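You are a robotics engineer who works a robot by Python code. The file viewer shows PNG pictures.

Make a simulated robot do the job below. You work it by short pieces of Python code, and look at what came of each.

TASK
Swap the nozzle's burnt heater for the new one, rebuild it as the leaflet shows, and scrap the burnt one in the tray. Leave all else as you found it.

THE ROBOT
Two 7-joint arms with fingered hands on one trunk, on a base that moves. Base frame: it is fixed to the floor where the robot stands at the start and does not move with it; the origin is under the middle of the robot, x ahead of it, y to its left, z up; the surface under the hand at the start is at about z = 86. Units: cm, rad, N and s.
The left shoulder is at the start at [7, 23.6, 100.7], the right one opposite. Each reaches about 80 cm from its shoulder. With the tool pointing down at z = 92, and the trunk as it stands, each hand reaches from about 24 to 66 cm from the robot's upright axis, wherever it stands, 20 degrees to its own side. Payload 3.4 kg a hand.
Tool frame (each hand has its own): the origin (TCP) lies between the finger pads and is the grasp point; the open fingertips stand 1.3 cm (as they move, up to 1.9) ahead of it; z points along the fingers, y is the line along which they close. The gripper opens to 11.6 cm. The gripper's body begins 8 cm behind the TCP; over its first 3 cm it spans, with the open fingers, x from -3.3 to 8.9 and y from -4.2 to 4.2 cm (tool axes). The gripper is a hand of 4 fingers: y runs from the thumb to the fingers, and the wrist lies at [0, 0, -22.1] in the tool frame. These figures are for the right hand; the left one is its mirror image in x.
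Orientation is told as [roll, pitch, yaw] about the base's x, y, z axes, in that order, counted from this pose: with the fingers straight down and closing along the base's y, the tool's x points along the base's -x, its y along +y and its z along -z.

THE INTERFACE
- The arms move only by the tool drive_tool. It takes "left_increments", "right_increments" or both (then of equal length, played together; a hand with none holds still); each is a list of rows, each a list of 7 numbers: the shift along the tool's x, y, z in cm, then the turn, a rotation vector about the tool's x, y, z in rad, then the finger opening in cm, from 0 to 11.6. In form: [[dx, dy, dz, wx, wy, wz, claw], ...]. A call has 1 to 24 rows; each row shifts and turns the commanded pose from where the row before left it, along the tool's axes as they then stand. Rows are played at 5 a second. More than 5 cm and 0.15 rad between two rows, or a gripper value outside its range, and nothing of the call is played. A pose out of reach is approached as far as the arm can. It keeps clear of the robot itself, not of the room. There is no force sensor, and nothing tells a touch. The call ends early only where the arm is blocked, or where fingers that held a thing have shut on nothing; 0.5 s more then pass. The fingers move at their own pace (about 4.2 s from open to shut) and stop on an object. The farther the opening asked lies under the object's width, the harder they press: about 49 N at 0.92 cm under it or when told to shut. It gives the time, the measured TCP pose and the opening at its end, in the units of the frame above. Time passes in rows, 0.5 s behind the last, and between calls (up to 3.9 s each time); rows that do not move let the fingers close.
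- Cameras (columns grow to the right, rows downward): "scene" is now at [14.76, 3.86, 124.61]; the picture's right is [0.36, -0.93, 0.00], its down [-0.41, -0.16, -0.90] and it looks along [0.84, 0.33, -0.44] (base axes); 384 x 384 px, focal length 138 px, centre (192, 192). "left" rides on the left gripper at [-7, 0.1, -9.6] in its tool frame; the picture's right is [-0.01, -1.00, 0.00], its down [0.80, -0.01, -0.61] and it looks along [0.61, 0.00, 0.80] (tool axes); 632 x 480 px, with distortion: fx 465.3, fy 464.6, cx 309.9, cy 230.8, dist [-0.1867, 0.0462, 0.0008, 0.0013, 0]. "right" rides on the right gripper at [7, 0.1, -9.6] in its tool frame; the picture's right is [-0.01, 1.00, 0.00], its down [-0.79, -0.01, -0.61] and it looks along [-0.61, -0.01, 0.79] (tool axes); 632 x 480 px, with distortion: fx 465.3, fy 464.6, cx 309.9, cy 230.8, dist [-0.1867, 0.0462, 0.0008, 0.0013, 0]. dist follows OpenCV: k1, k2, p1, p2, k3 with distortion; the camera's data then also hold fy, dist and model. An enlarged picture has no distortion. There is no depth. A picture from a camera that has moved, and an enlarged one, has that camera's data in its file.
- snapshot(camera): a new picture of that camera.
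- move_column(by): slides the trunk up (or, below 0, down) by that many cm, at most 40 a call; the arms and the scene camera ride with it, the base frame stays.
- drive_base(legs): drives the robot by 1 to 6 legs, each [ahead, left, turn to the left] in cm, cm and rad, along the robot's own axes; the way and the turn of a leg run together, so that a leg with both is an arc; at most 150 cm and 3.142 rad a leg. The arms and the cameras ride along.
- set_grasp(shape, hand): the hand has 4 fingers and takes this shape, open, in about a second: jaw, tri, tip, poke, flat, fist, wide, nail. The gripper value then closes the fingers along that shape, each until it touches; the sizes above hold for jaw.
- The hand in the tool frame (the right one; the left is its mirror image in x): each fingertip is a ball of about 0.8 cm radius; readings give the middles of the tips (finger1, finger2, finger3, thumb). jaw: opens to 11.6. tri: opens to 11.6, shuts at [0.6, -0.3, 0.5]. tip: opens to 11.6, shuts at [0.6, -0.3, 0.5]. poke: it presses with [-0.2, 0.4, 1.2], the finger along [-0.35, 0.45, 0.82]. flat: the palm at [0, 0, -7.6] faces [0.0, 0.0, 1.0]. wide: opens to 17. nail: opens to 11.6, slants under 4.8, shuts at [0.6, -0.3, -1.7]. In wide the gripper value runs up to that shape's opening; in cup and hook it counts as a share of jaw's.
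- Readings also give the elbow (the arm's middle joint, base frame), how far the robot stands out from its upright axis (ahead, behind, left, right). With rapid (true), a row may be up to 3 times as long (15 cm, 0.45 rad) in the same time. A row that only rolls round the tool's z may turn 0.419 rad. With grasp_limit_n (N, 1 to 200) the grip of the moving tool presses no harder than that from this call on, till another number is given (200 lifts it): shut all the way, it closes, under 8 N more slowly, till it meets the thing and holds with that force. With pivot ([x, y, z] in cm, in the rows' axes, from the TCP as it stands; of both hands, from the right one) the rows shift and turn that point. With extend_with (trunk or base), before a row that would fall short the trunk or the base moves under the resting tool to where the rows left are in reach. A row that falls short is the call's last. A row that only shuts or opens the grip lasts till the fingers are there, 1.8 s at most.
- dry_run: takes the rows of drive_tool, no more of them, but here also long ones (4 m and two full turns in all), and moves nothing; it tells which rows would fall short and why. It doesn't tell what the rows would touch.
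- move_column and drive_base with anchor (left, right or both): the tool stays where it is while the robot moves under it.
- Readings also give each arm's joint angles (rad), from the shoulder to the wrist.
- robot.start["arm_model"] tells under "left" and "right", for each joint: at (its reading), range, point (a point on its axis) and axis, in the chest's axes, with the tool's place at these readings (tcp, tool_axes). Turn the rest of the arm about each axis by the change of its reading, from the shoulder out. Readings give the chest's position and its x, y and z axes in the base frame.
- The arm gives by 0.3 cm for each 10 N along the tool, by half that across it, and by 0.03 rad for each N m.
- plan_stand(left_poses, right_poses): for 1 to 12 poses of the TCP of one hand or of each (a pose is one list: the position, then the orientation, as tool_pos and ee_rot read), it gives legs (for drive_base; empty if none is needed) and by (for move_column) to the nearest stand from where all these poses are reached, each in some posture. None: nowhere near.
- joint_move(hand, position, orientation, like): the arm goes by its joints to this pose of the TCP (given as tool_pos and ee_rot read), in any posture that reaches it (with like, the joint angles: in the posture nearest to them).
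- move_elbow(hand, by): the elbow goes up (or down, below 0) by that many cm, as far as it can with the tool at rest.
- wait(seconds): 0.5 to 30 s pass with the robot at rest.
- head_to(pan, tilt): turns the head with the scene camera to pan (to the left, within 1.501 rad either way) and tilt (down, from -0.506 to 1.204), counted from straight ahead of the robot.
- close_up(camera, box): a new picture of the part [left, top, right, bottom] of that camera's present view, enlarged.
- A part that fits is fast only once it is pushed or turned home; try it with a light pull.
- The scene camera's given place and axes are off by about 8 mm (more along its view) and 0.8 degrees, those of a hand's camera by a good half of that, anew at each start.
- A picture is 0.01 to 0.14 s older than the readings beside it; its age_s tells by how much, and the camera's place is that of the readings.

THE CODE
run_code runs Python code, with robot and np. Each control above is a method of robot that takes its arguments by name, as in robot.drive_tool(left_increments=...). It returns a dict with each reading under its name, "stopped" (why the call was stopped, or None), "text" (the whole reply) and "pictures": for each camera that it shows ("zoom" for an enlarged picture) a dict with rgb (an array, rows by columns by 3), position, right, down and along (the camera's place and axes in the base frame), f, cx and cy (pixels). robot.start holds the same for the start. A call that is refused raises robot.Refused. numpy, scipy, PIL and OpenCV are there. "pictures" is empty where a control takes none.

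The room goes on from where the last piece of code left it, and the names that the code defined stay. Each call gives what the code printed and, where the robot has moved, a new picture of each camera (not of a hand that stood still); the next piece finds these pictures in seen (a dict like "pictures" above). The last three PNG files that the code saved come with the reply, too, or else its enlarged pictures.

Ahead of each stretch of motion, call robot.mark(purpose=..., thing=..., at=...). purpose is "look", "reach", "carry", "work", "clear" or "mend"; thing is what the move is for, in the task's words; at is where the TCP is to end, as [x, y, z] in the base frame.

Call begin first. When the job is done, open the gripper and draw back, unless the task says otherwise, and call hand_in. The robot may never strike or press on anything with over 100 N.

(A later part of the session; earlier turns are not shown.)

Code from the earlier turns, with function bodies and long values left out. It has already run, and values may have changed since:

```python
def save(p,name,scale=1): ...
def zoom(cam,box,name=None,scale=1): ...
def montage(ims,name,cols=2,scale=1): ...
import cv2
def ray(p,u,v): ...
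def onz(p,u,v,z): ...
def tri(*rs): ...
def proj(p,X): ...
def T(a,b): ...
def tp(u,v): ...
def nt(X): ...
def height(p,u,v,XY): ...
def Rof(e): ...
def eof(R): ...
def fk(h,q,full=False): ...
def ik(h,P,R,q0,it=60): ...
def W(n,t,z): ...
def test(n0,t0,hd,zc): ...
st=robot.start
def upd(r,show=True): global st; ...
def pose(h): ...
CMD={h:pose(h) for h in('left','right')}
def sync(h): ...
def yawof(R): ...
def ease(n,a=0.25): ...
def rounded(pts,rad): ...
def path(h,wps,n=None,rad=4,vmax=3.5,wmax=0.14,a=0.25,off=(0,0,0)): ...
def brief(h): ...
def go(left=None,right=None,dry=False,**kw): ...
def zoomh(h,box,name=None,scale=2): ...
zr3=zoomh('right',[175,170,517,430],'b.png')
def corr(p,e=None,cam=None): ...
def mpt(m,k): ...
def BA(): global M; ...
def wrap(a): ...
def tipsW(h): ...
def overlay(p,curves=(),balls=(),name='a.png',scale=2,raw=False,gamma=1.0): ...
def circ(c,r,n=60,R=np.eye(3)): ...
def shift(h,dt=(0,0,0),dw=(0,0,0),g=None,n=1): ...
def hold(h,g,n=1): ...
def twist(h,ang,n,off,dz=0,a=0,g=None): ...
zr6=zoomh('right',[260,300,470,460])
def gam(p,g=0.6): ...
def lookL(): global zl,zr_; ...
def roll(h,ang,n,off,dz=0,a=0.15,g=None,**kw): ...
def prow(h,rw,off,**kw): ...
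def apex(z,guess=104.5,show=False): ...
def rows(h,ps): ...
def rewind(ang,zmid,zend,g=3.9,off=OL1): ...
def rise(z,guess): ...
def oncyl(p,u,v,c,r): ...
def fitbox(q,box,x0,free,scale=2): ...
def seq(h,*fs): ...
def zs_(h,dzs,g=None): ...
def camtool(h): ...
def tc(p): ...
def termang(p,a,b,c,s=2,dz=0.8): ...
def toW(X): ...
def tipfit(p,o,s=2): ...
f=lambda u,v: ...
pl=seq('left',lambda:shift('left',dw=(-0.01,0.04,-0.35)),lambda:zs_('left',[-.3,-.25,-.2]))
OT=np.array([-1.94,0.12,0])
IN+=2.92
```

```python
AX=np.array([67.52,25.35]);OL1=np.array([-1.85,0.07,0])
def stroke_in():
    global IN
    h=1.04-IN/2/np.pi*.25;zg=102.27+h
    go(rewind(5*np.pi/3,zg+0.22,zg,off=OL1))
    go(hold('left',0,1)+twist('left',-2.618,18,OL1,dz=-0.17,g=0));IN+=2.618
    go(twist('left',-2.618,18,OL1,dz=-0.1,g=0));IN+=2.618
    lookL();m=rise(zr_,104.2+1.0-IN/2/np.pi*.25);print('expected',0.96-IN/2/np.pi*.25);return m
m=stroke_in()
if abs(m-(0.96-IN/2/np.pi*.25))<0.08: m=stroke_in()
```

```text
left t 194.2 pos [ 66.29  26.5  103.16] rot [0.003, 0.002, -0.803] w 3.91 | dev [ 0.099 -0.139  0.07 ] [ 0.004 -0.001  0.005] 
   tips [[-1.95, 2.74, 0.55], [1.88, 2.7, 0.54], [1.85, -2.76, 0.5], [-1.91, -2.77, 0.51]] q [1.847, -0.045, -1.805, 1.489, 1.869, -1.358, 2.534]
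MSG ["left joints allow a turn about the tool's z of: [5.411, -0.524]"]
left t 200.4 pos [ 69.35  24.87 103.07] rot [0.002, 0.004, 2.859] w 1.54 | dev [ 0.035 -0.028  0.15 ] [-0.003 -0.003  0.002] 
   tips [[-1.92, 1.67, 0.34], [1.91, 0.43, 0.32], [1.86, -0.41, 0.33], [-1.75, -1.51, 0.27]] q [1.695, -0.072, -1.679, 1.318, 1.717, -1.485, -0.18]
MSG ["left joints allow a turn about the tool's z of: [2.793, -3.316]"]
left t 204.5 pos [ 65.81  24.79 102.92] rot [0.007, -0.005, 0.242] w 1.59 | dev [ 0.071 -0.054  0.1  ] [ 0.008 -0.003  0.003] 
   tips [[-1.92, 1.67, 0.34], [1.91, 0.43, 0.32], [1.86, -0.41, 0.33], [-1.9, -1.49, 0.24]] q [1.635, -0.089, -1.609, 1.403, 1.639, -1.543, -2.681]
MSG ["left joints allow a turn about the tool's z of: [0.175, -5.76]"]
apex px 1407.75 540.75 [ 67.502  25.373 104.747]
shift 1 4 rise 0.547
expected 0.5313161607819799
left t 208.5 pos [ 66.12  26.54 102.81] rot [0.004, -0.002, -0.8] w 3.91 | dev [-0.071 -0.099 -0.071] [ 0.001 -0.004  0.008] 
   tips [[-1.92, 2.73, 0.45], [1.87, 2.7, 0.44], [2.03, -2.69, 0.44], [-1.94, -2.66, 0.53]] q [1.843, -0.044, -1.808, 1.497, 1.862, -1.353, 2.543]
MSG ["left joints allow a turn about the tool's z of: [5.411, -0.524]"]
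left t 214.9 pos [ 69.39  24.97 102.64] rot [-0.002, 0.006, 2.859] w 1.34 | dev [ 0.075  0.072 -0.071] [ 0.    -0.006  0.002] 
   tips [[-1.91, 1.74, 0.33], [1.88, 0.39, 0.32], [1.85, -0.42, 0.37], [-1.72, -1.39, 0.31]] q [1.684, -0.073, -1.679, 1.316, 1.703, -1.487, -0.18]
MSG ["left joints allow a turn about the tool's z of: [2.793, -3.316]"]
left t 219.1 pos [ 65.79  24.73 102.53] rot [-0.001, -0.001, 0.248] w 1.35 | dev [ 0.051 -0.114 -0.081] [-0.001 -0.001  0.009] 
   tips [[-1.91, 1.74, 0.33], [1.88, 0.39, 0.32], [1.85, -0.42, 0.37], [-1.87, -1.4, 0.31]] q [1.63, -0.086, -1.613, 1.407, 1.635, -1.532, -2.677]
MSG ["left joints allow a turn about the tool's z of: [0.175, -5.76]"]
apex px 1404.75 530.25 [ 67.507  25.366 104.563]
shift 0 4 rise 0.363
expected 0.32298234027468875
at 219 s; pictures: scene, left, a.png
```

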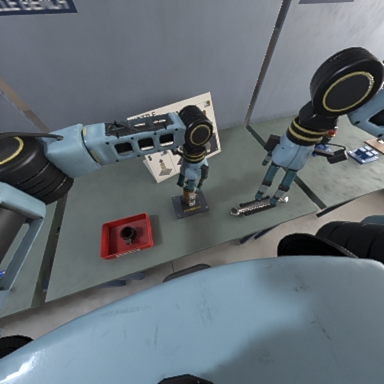

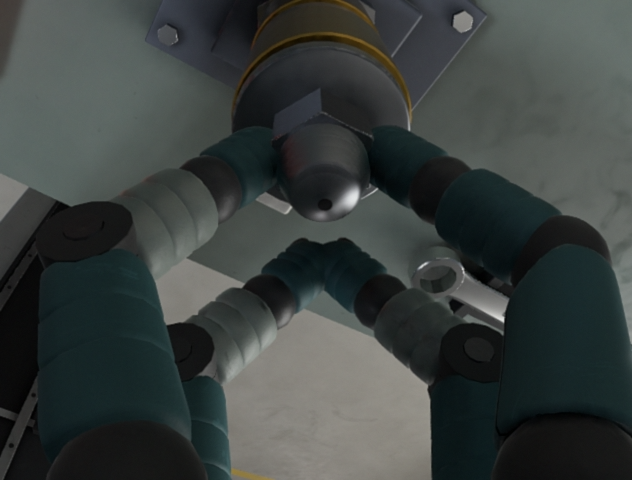

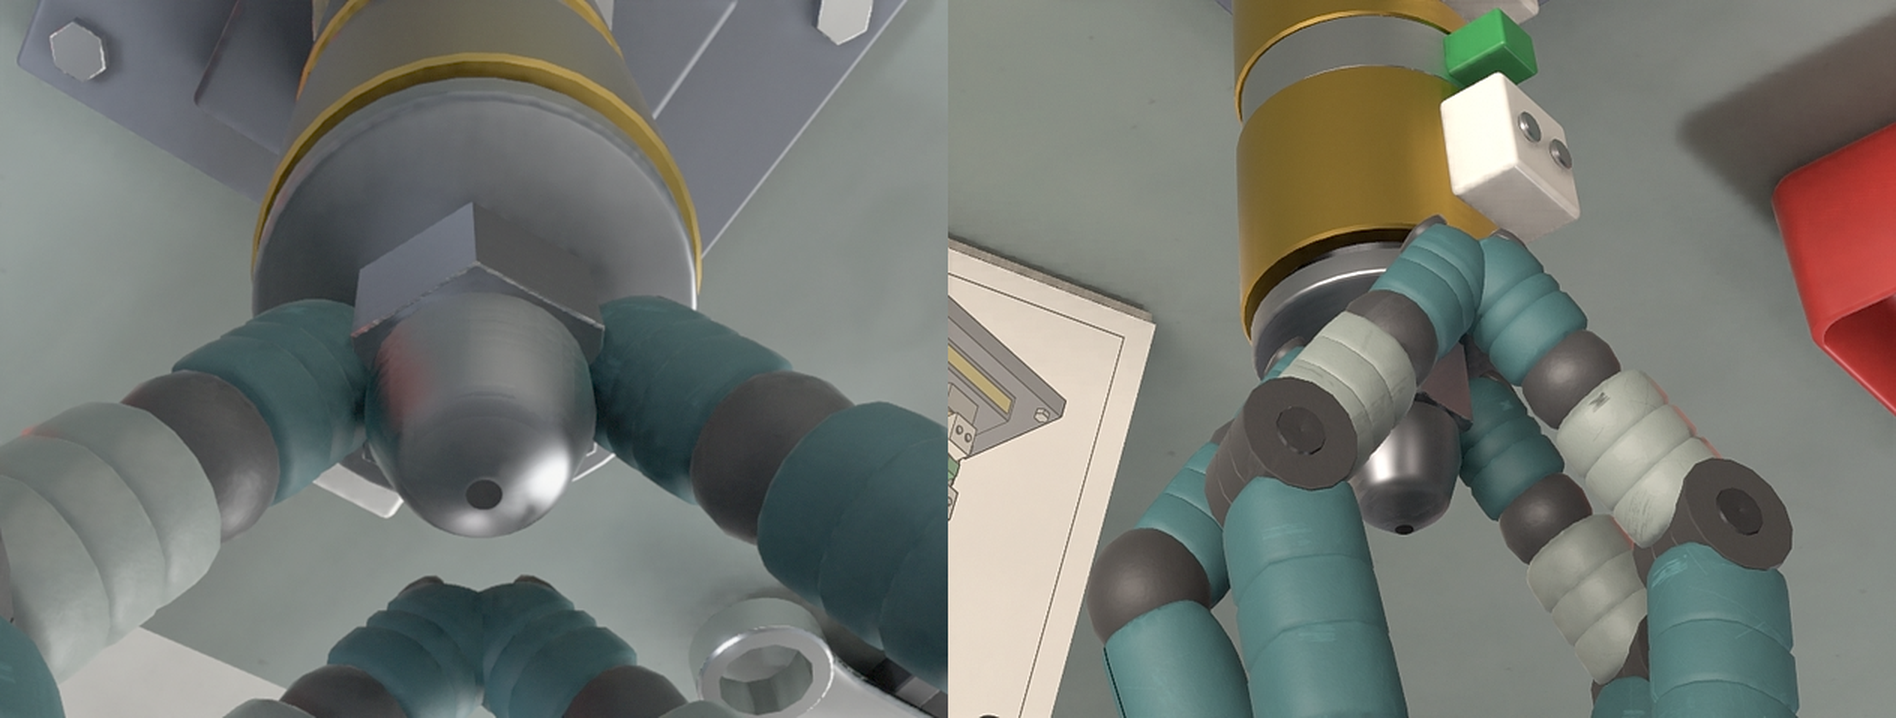

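```python
m=stroke_in()
h=1.04-IN/2/np.pi*.25;zg=102.27+h
go(rewind(5*np.pi/3,zg+0.22,zg,off=OL1))
go(hold('left',0,1)+twist('left',-2.618,18,OL1,dz=-0.15,g=0));IN+=2.618
lookL();m=rise(zr_,104.3);print(IN)
```

```text
left t 223.2 pos [ 66.12  26.57 102.58] rot [0.004, -0.001, -0.799] w 3.9 | dev [-0.071 -0.069 -0.093] [ 0.002 -0.004  0.009] 
   tips [[-1.91, 2.61, 0.48], [1.85, 2.73, 0.44], [1.95, -2.78, 0.54], [-1.76, -2.75, 0.5]] q [1.84, -0.044, -1.817, 1.497, 1.861, -1.342, 2.543]
MSG ["left joints allow a turn about the tool's z of: [5.585, -0.524]"]
left t 229.1 pos [ 69.59  24.85 102.31] rot [0.001, 0.005, 2.864] w 1.67 | dev [ 0.275 -0.048 -0.193] [-0.002 -0.005  0.007] 
   tips [[-1.88, 1.71, 0.41], [1.87, 0.8, 0.14], [1.9, -0.08, 0.09], [-1.89, -1.54, 0.34]] q [1.693, -0.073, -1.698, 1.319, 1.716, -1.466, -0.175]
MSG ["left joints allow a turn about the tool's z of: [2.793, -3.316]"]
left t 233.1 pos [ 65.81  24.76 102.21] rot [0.003, -0.003, 0.251] w 1.68 | dev [ 0.071 -0.084 -0.193] [ 0.004 -0.002  0.012] 
   tips [[-1.88, 1.71, 0.41], [1.87, 0.8, 0.14], [1.9, -0.08, 0.09], [-1.79, -1.52, 0.25]] q [1.628, -0.086, -1.621, 1.412, 1.632, -1.529, -2.669]
MSG ["left joints allow a turn about the tool's z of: [0.175, -5.76]"]
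apex px 1406.25 516.75 [ 67.509  25.364 104.323]
shift 2 4 rise 0.123
expected 0.11464851976739787
left t 237.2 pos [ 66.23  26.59 102.28] rot [0.006, -0.004, -0.798] w 3.99 | dev [ 0.039 -0.049 -0.185] [ 0.001 -0.007  0.01 ] 
   tips [[-1.82, 2.76, 0.43], [1.94, 2.73, 0.38], [1.93, -2.66, 0.5], [-1.77, -2.67, 0.4]] q [1.822, -0.042, -1.81, 1.496, 1.84, -1.349, 2.548]
MSG ["left joints allow a turn about the tool's z of: [5.411, -0.524]"]
left t 243.3 pos [ 69.36  24.82 102.07] rot [0.005, 0.001, 2.866] w 1.5 | dev [ 0.045 -0.078 -0.245] [-0.005  0.     0.009] 
   tips [[-1.83, 1.7, 0.31], [1.86, 0.5, 0.3], [2.02, -0.41, 0.45], [-1.87, -1.57, 0.21]] q [1.676, -0.073, -1.691, 1.316, 1.7, -1.468, -0.173]
MSG ["left joints allow a turn about the tool's z of: [2.793, -3.316]"]
apex px 1401.75 510.75 [ 67.518  25.352 104.215]
shift 0 4 rise 0.015
23.863999999999997
at 243 s; pictures: scene, left, a.png
```

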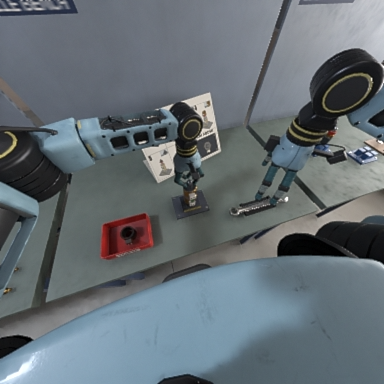

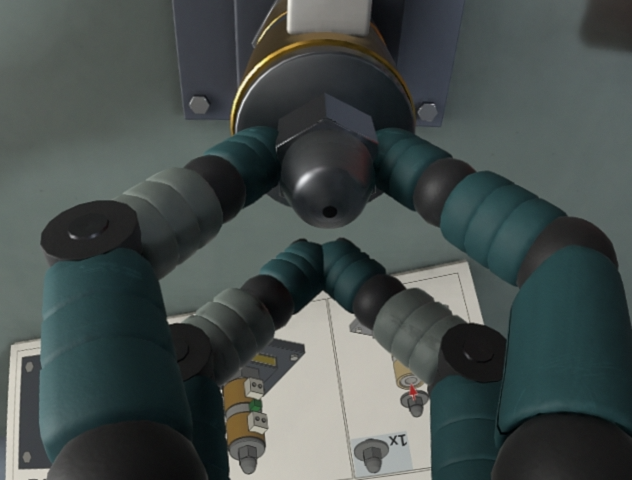

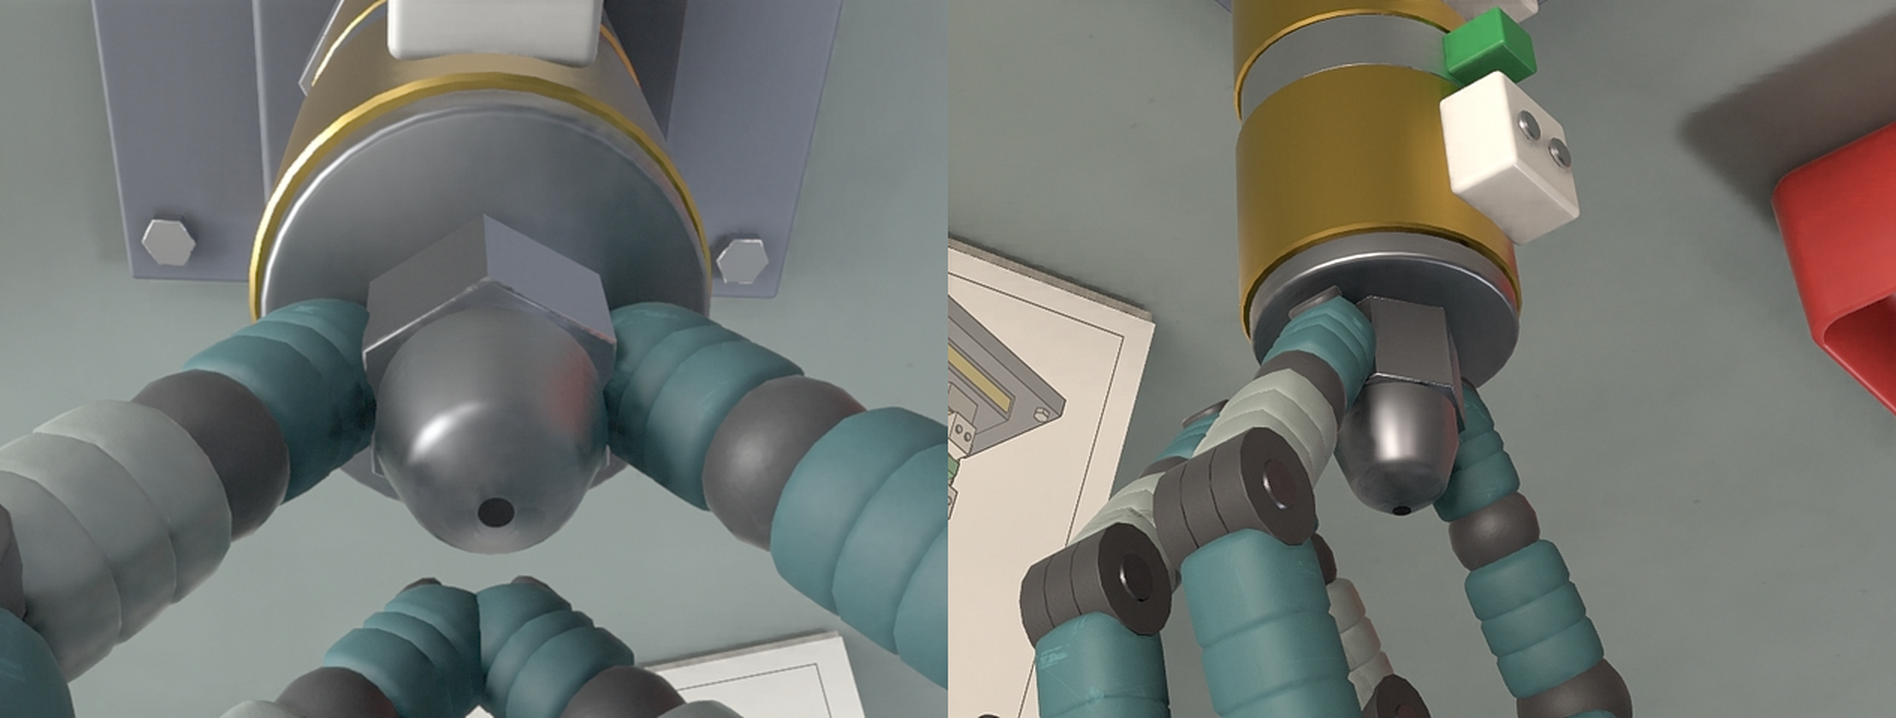

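```python
zlA=zl
go(twist('left',-0.9,8,OL1,dz=-0.03,g=0,a=0.1));IN+=0.9
lookL();m=rise(zr_,104.3);print(IN)
```

```text
left t 245.3 pos [ 68.43  23.54 101.97] rot [0.001, 0.001, 1.967] w 1.51 | dev [ 0.148 -0.123 -0.315] [-0.001  0.001  0.01 ] 
   tips [[-1.83, 1.7, 0.31], [1.86, 0.5, 0.3], [2.02, -0.41, 0.45], [-1.87, -1.57, 0.21]] q [1.66, -0.122, -1.672, 1.276, 1.688, -1.487, -1.059]
MSG ["left joints allow a turn about the tool's z of: [1.92, -4.189]"]
apex px 1406.25 509.25 [ 67.501  25.373 104.19 ]
shift 2 4 rise -0.01
24.763999999999996
at 245 s; pictures: scene, left, a.png
```

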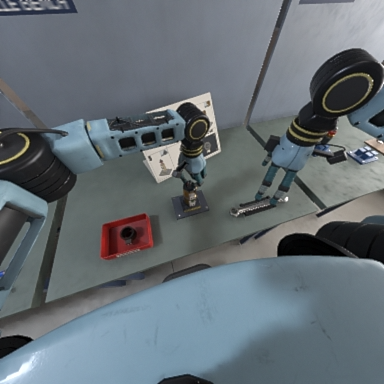

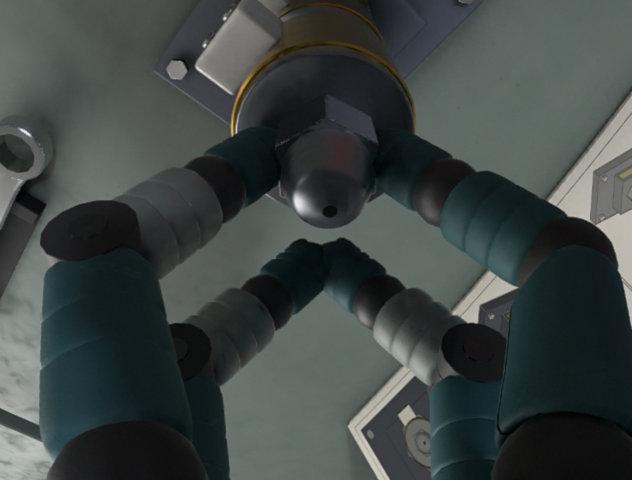

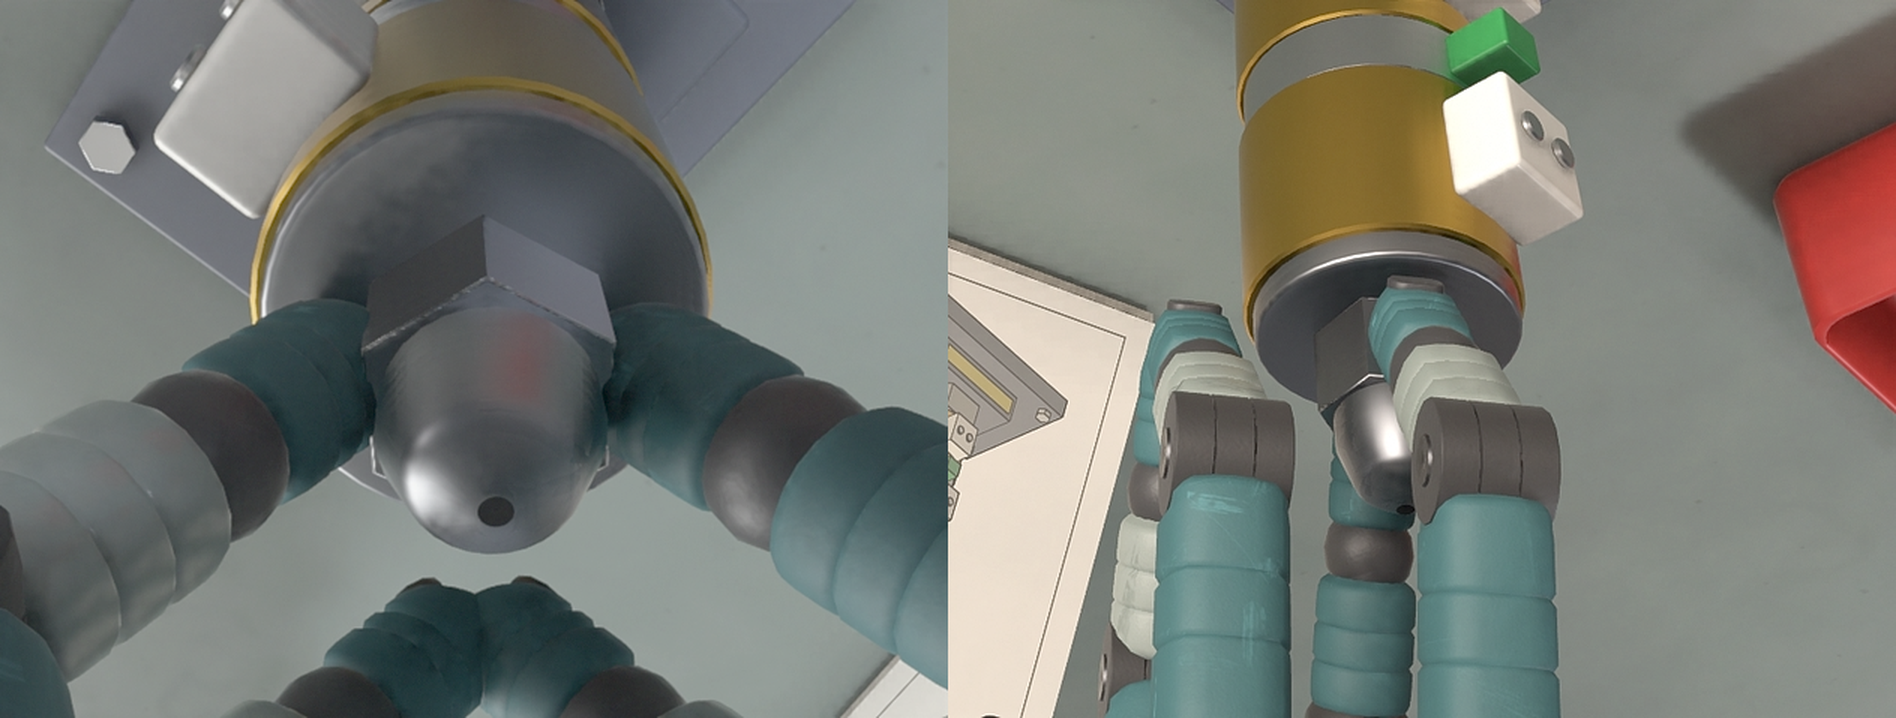

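```python
go(twist('left',-0.55,5,OL1,dz=-0.01,g=0));IN+=0.55
lookL();m=rise(zr_,104.3);print(IN)
```

```text
left t 246.8 pos [ 67.33  23.42 102.  ] rot [0.005, 0.001, 1.415] w 1.51 | dev [ 0.042 -0.093 -0.275] [-0.     0.005  0.008] 
   tips [[-1.83, 1.7, 0.31], [1.86, 0.5, 0.3], [2.02, -0.41, 0.45], [-1.89, -1.53, 0.29]] q [1.644, -0.134, -1.656, 1.286, 1.67, -1.499, -1.587]
MSG ["left joints allow a turn about the tool's z of: [1.396, -4.712]"]
apex px 1418.25 524.25 [ 67.39   25.508 104.47 ]
shift 2 4 rise 0.27
25.313999999999997
at 247 s; pictures: scene, left, a.png
```

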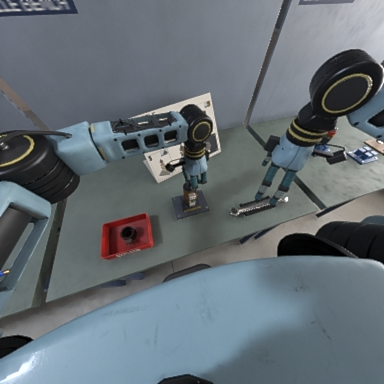

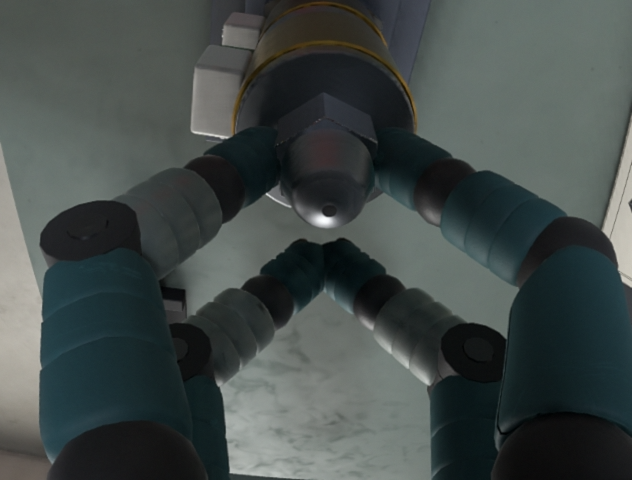

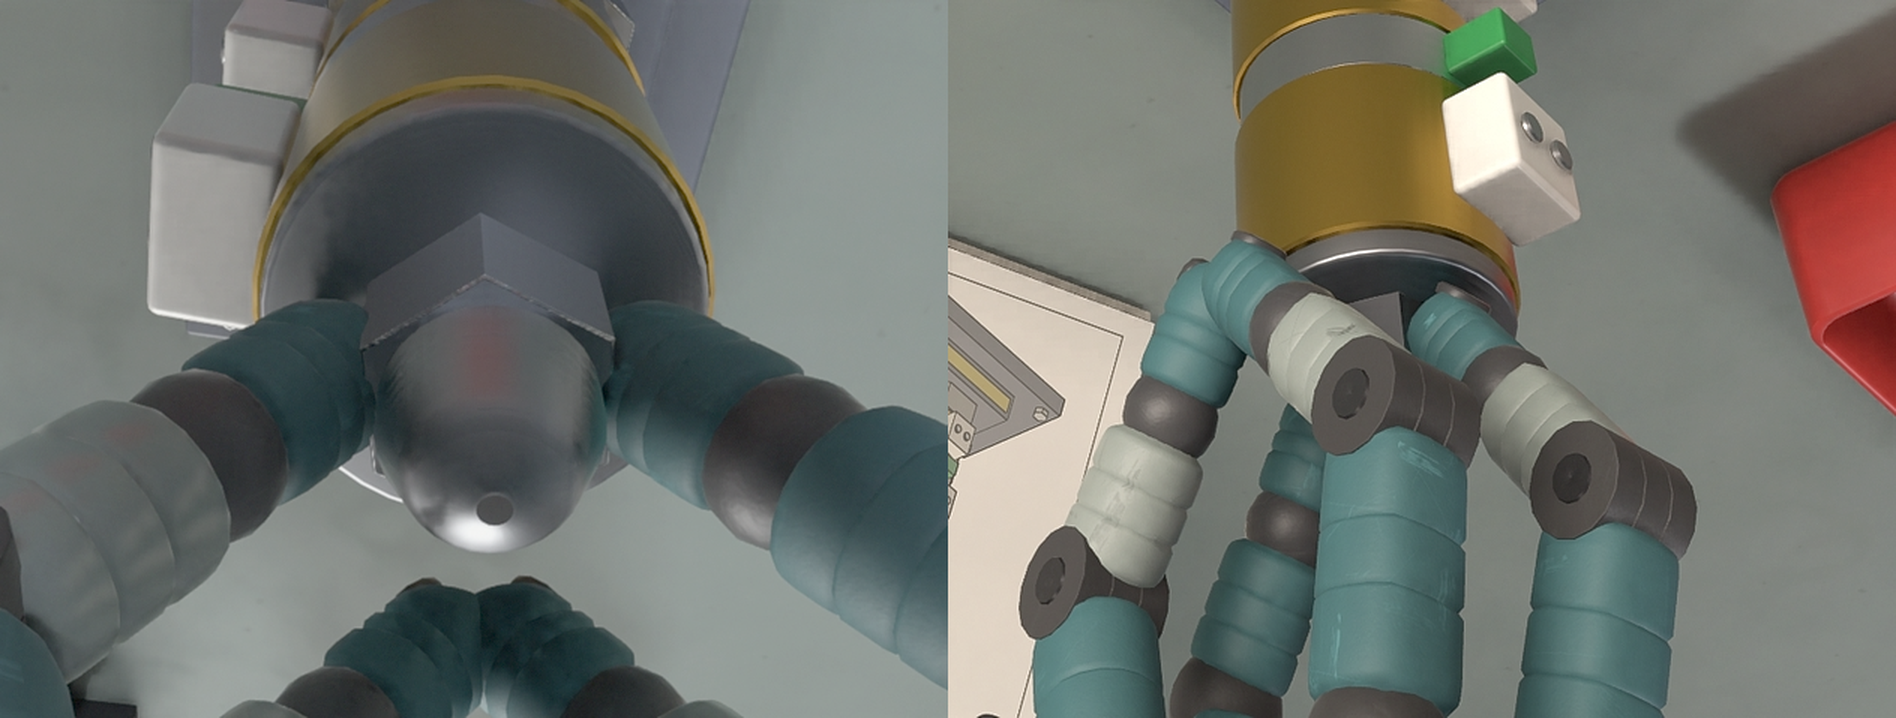

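```python
go(twist('left',-0.4,4,OL1,dz=0,g=0));IN+=0.4
lookL();print(IN)
```

```text
left t 248.1 pos [ 66.59  23.71 101.96] rot [0.004, 0.004, 1.024] w 1.51 | dev [-0.001 -0.039 -0.315] [-0.001  0.006  0.017] 
   tips [[-1.83, 1.7, 0.31], [1.86, 0.5, 0.3], [2.02, -0.41, 0.45], [-1.98, -1.45, 0.3]] q [1.627, -0.122, -1.634, 1.325, 1.646, -1.51, -1.946]
MSG ["left joints allow a turn about the tool's z of: [1.047, -5.061]"]
25.713999999999995
at 248 s; pictures: scene, left, a.png
```

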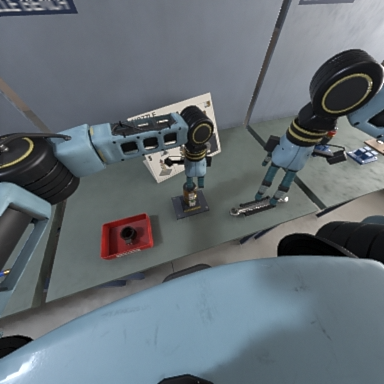

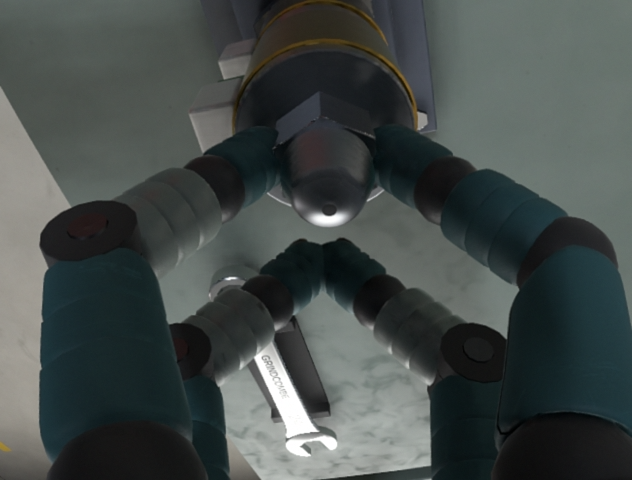

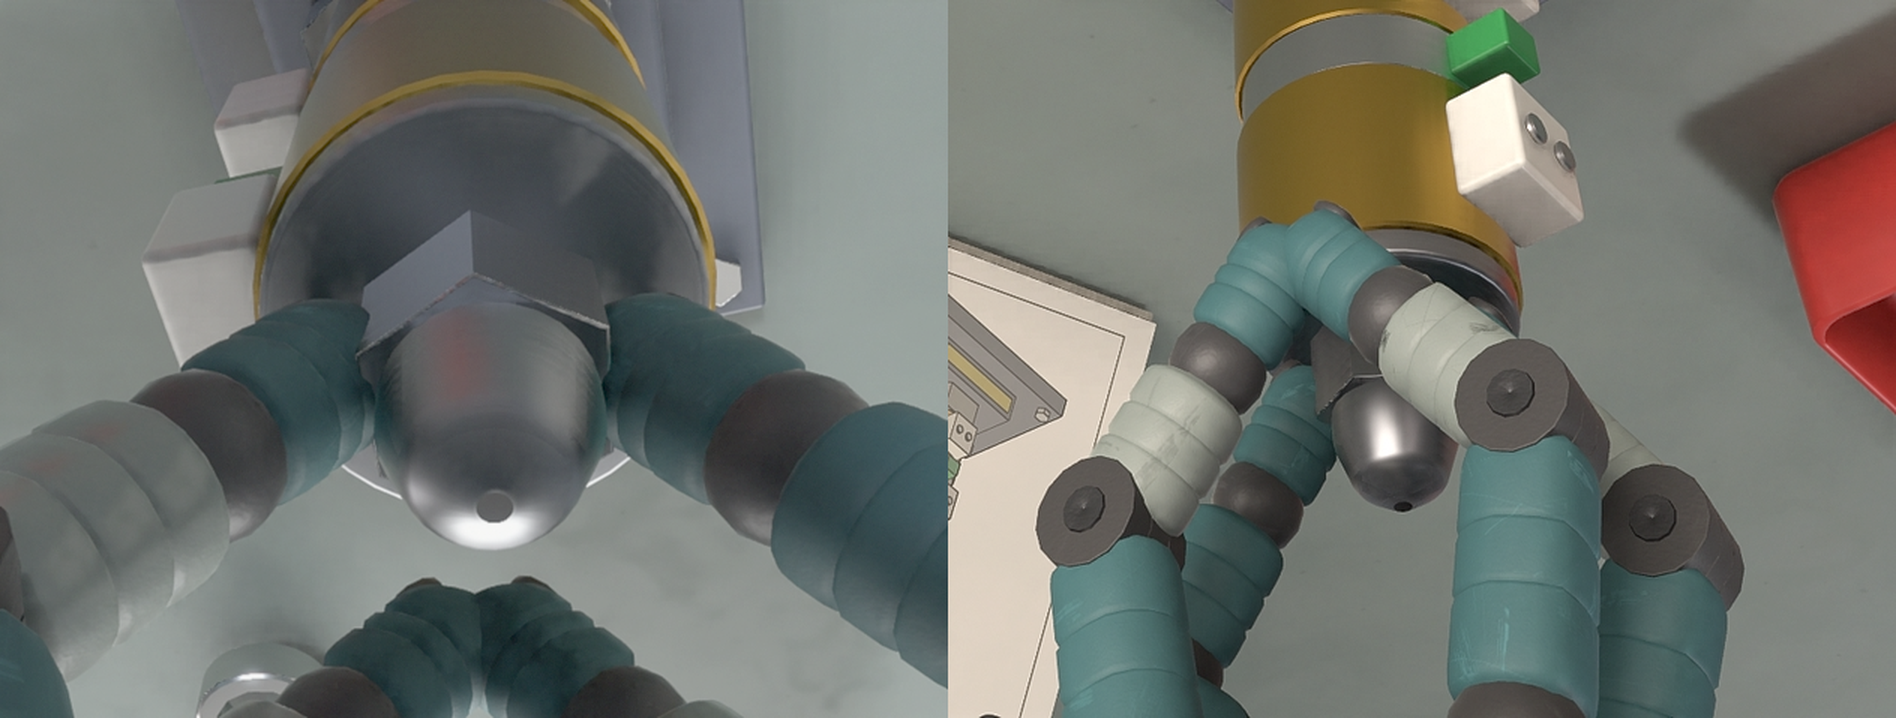

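```python
zlB=zl
xB=tipfit(zl,dict(apex=(494,506),t180=(472,276),t120=(356,357),t240=(609,326),b180=(471,210),b120=(363,288),b240=(593,262)),1.5);print('hex yaw',st['left_ee_rot'][2]-xB[5])
go(twist('left',-0.23,4,OL1,dz=0,g=0));IN+=0.23
lookL();print(IN)
```

```text
flange-top centre [-1.928  0.109  1.074] rot [ 0.008  0.002 -0.141] stem end [-1.925  0.096  2.674] rms 0.79
hex yaw 1.1645262088629682
left t 249.4 pos [ 66.24  23.88 101.93] rot [0.004, 0.004, 0.805] w 1.53 | dev [-0.01  -0.123 -0.345] [-0.     0.006  0.028] 
   tips [[-1.83, 1.7, 0.31], [1.86, 0.5, 0.3], [2.02, -0.41, 0.45], [-1.87, -1.57, 0.34]] q [1.642, -0.115, -1.646, 1.346, 1.662, -1.501, -2.157]
MSG ["left joints allow a turn about the tool's z of: [0.698, -5.236]"]
25.943999999999996
at 249 s; pictures: scene, left, a.png
```

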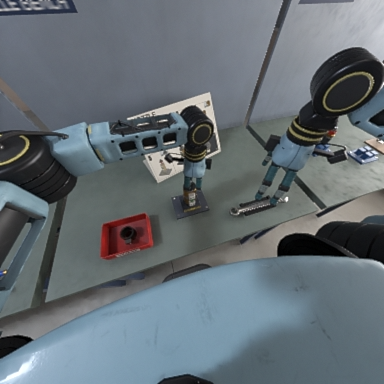

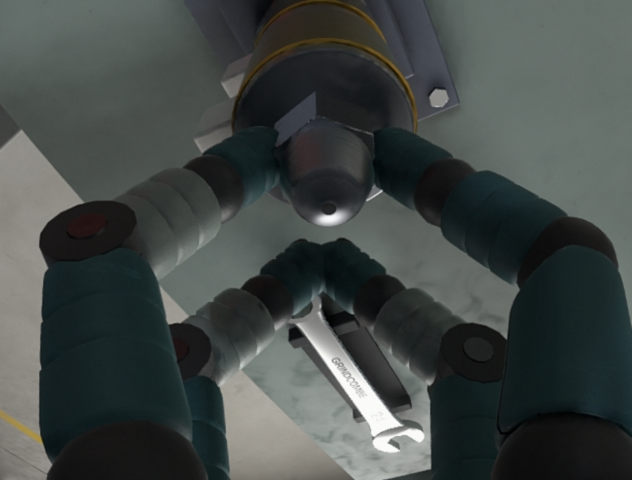

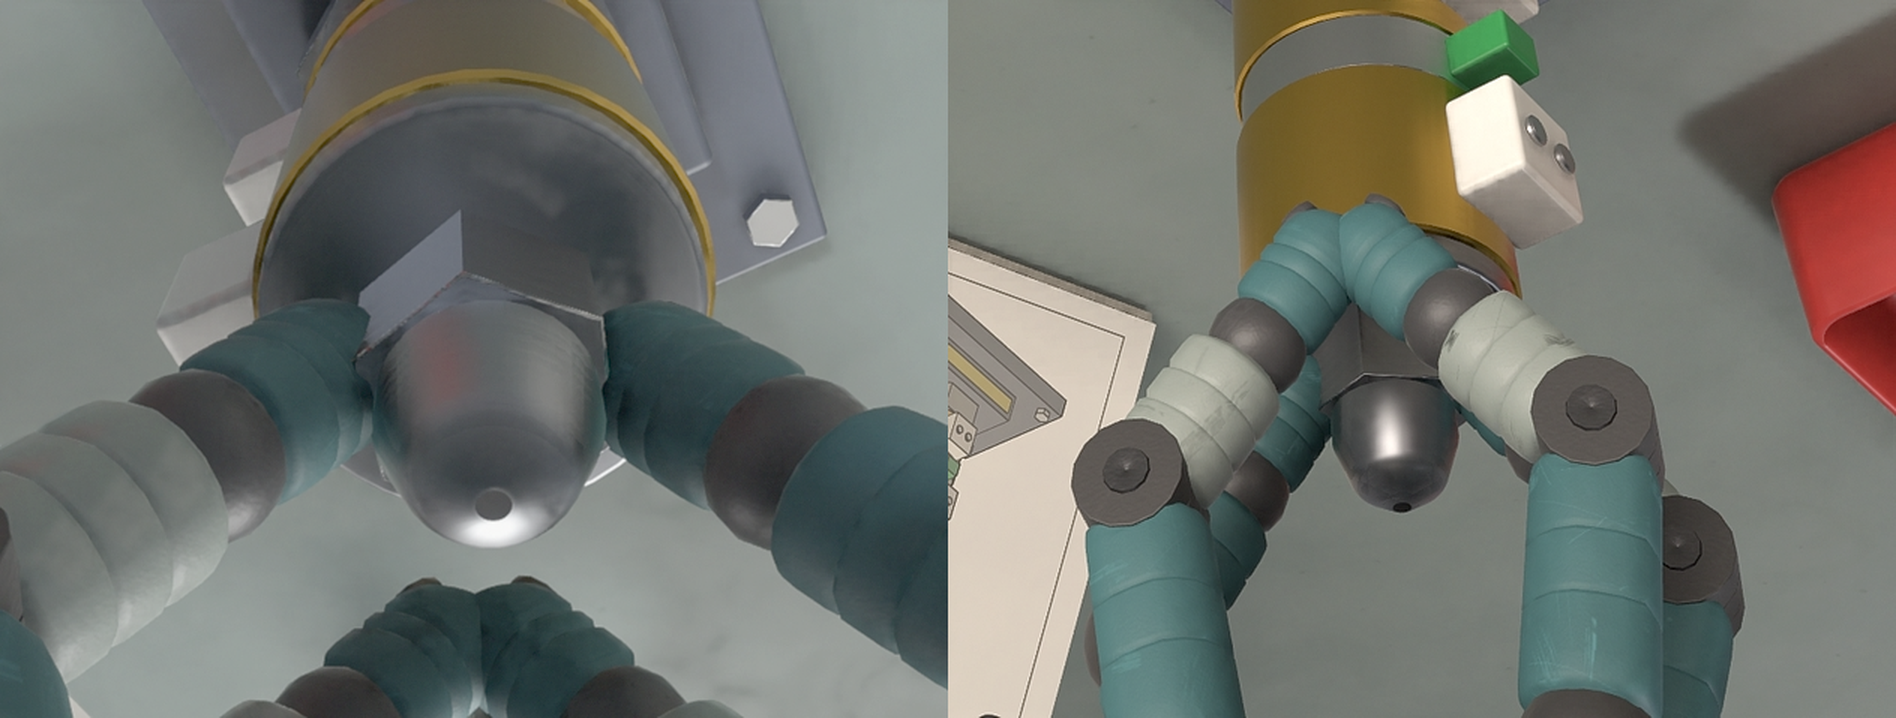

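```python
xC=tipfit(zl,dict(apex=(492,504),t180=(461,275),t120=(354,364),t240=(604,317),b180=(461,210),b120=(358,294),b240=(589,255)),1.5);print('hex yaw',st['left_ee_rot'][2]-xC[5])
go(twist('left',-0.27,5,OL1,dz=0,g=0));IN+=0.27
lookL();print(IN)
```

```text
flange-top centre [-1.956  0.115  1.029] rot [ 0.009  0.009 -0.206] stem end [-1.942  0.099  2.628] rms 1.17
hex yaw 1.0106193711025075
left t 250.9 pos [ 66.06  24.25 102.09] rot [0.002, 0.001, 0.545] w 1.53 | dev [ 0.123 -0.14  -0.185] [0.001 0.002 0.038] 
   tips [[-1.91, 1.81, 0.43], [1.86, 0.5, 0.3], [2.02, -0.41, 0.45], [-1.99, -1.69, 0.29]] q [1.634, -0.103, -1.634, 1.379, 1.646, -1.513, -2.395]
MSG ["left joints allow a turn about the tool's z of: [0.524, -5.411]"]
26.213999999999995
at 251 s; pictures: scene, left, a.png
```

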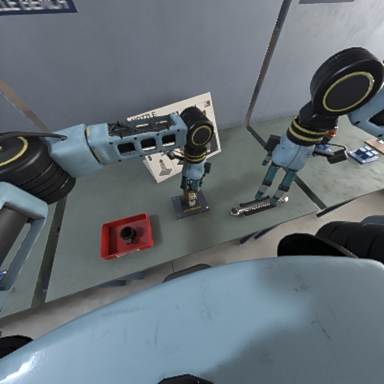

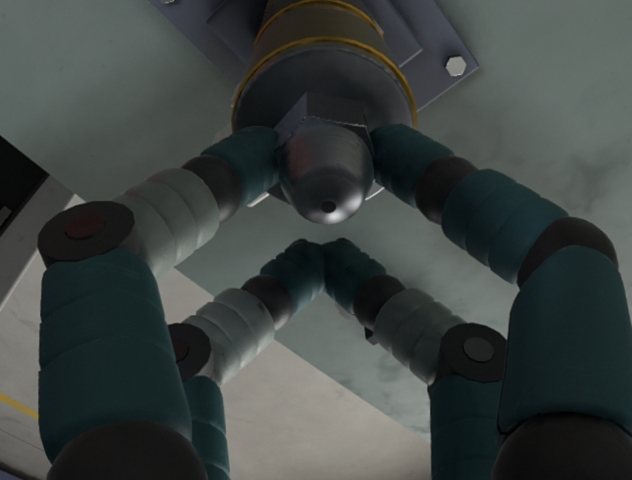

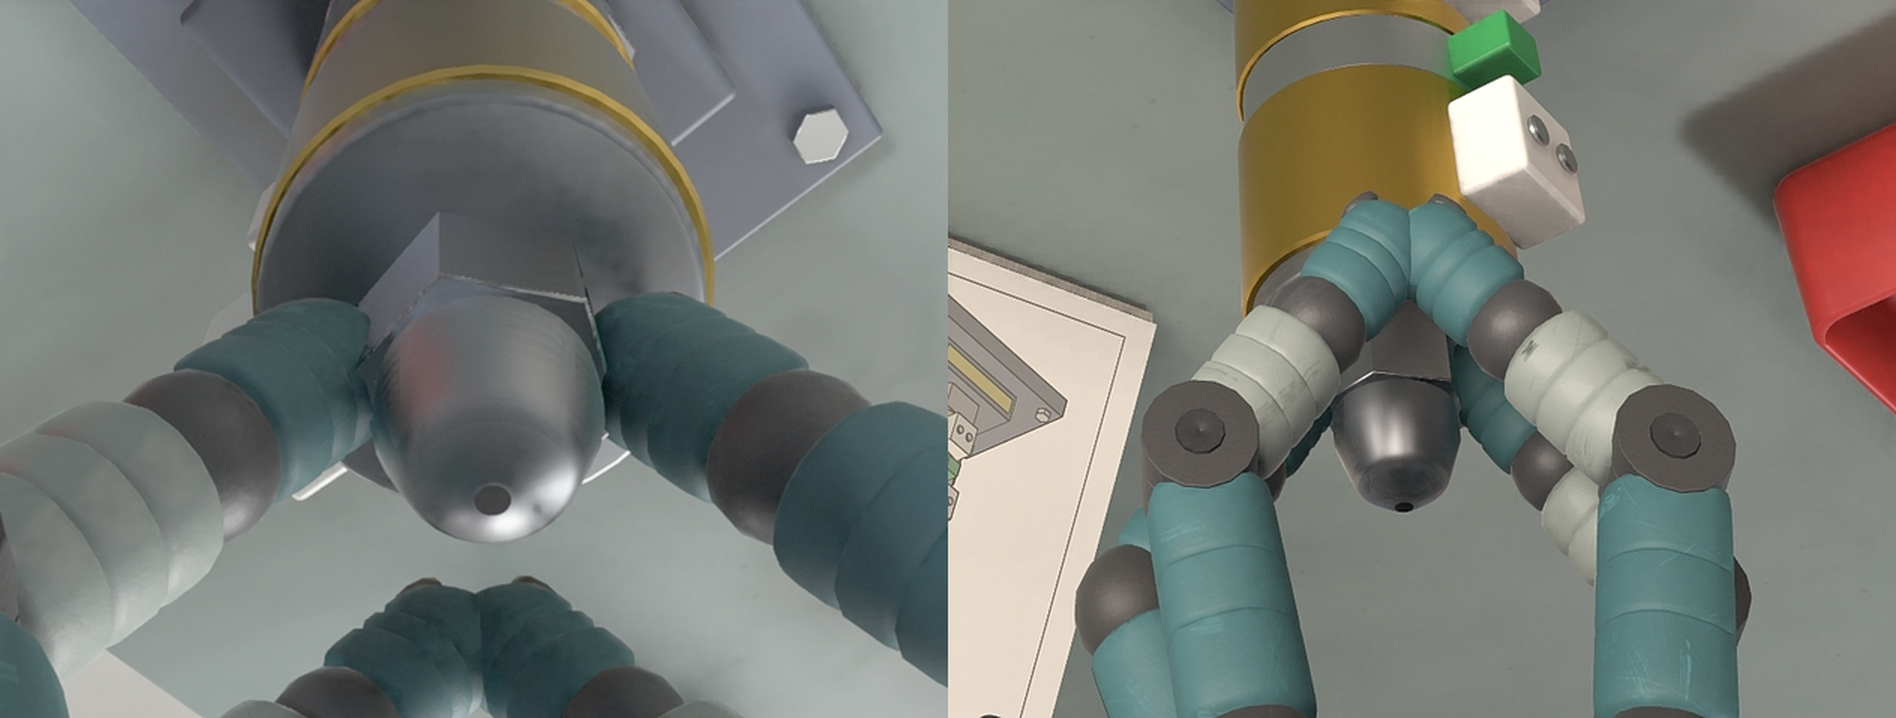

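```python
m0=rise(zr_,104.2)
go(zs_('left',[.2,.2]));lookL();m1=rise(zr_,104.2)
```

```text
apex px 1404.75 507.75 [ 67.575  25.281 104.101]
shift 6 6 rise -0.099
left t 251.9 pos [ 65.92  24.21 102.07] rot [0.002, 0.007, 0.543] w 1.53 | dev [-0.017 -0.18  -0.605] [-0.002  0.007  0.036] 
   tips [[-1.91, 1.81, 0.43], [1.86, 0.5, 0.3], [2.02, -0.41, 0.45], [-1.99, -1.69, 0.29]] q [1.634, -0.098, -1.628, 1.384, 1.648, -1.513, -2.396]
MSG ["left joints allow a turn about the tool's z of: [0.524, -5.411]"]
apex px 1407.75 507.75 [ 67.56   25.301 104.103]
shift 7 6 rise -0.097
at 252 s; pictures: scene, a.png
```

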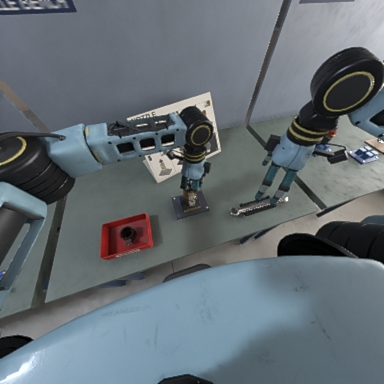

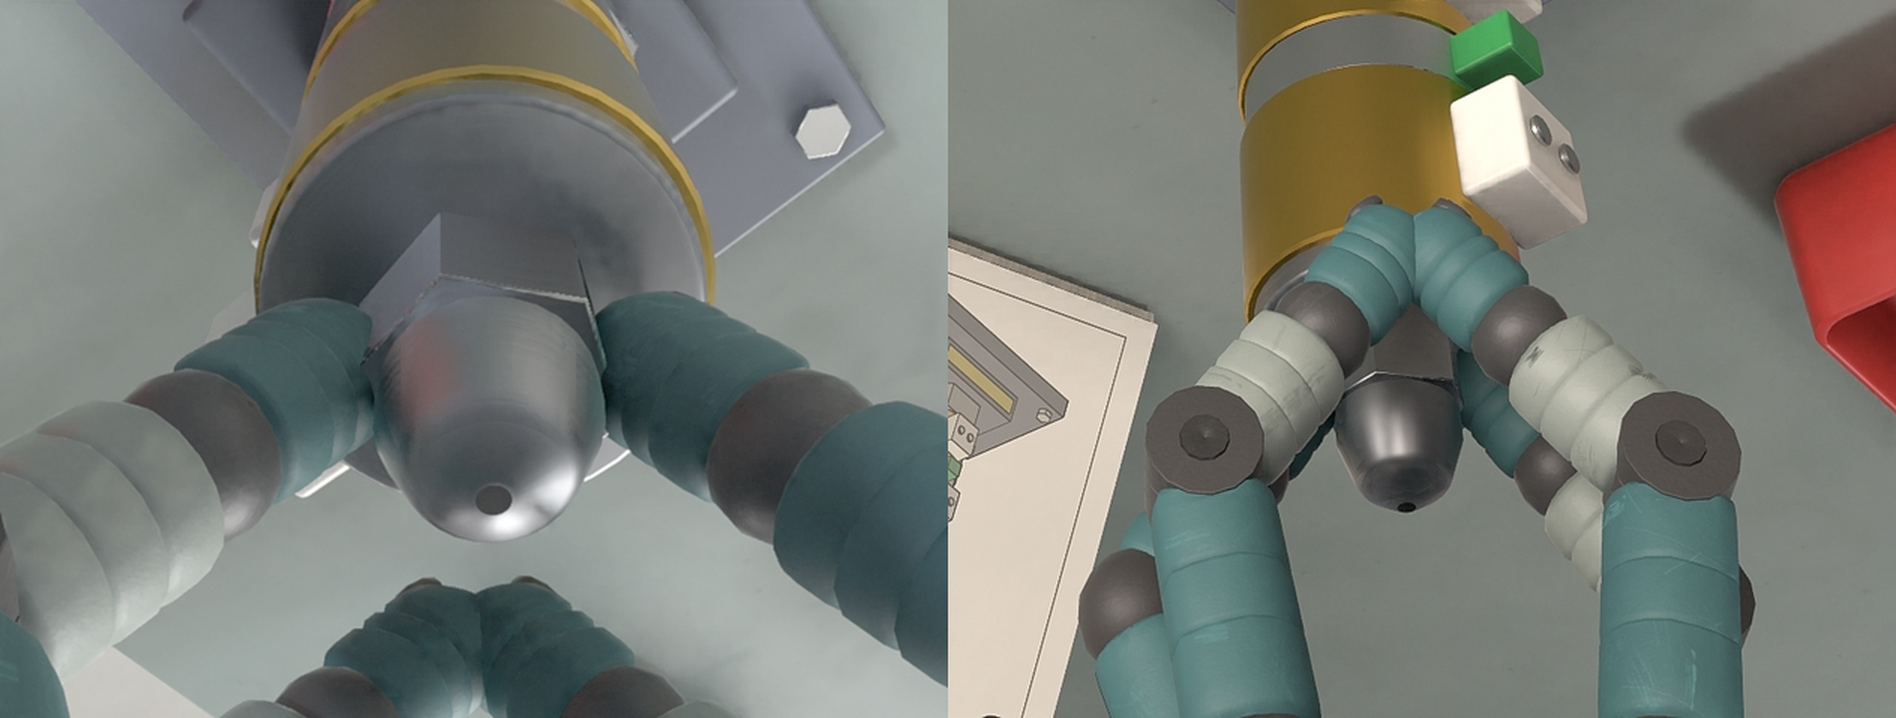

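```python
c=CMD['left'][0];E_=W(50,72,116)
robot.mark(purpose='clear',thing='nozzle tip',at=[float(x) for x in E_])
pl=seq('left',lambda:hold('left',4.5),lambda:path('left',[[c[0],c[1],111,0,7],[*E_,0,11.6]],rad=4))
go(pl)
zf=zoomh('right',[260,235,470,425]);zf2=zoomh('scene',[159,168,223,232])
montage([np.ascontiguousarray(zf['rgb'][::-1,::-1]),zf2],'a.png',2,1.6)
zf3=zoomh('right',[175,170,517,430]);montage([zr3,zf3],'b.png',2,1.5)
zoomh('scene',[90,80,300,290],'c.png',2.5);
```

```text
left t 256.6 pos [ 67.83  55.07 115.76] rot [0.0, 0.0, 0.517] w 11.61 | dev [-0.286 -0.104 -0.24 ] [0.   0.   0.01] 
   tips [[-1.92, 6.61, 0.43], [1.91, 6.62, 0.51], [1.82, -6.49, 0.51], [-1.85, -6.66, 0.49]] q [1.792, 1.019, -1.285, 2.283, 1.979, -1.843, -2.562]
MSG ["left joints allow a turn about the tool's z of: [0.524, -5.934]"]
at 257 s; pictures: scene, left, b.png, c.png
```

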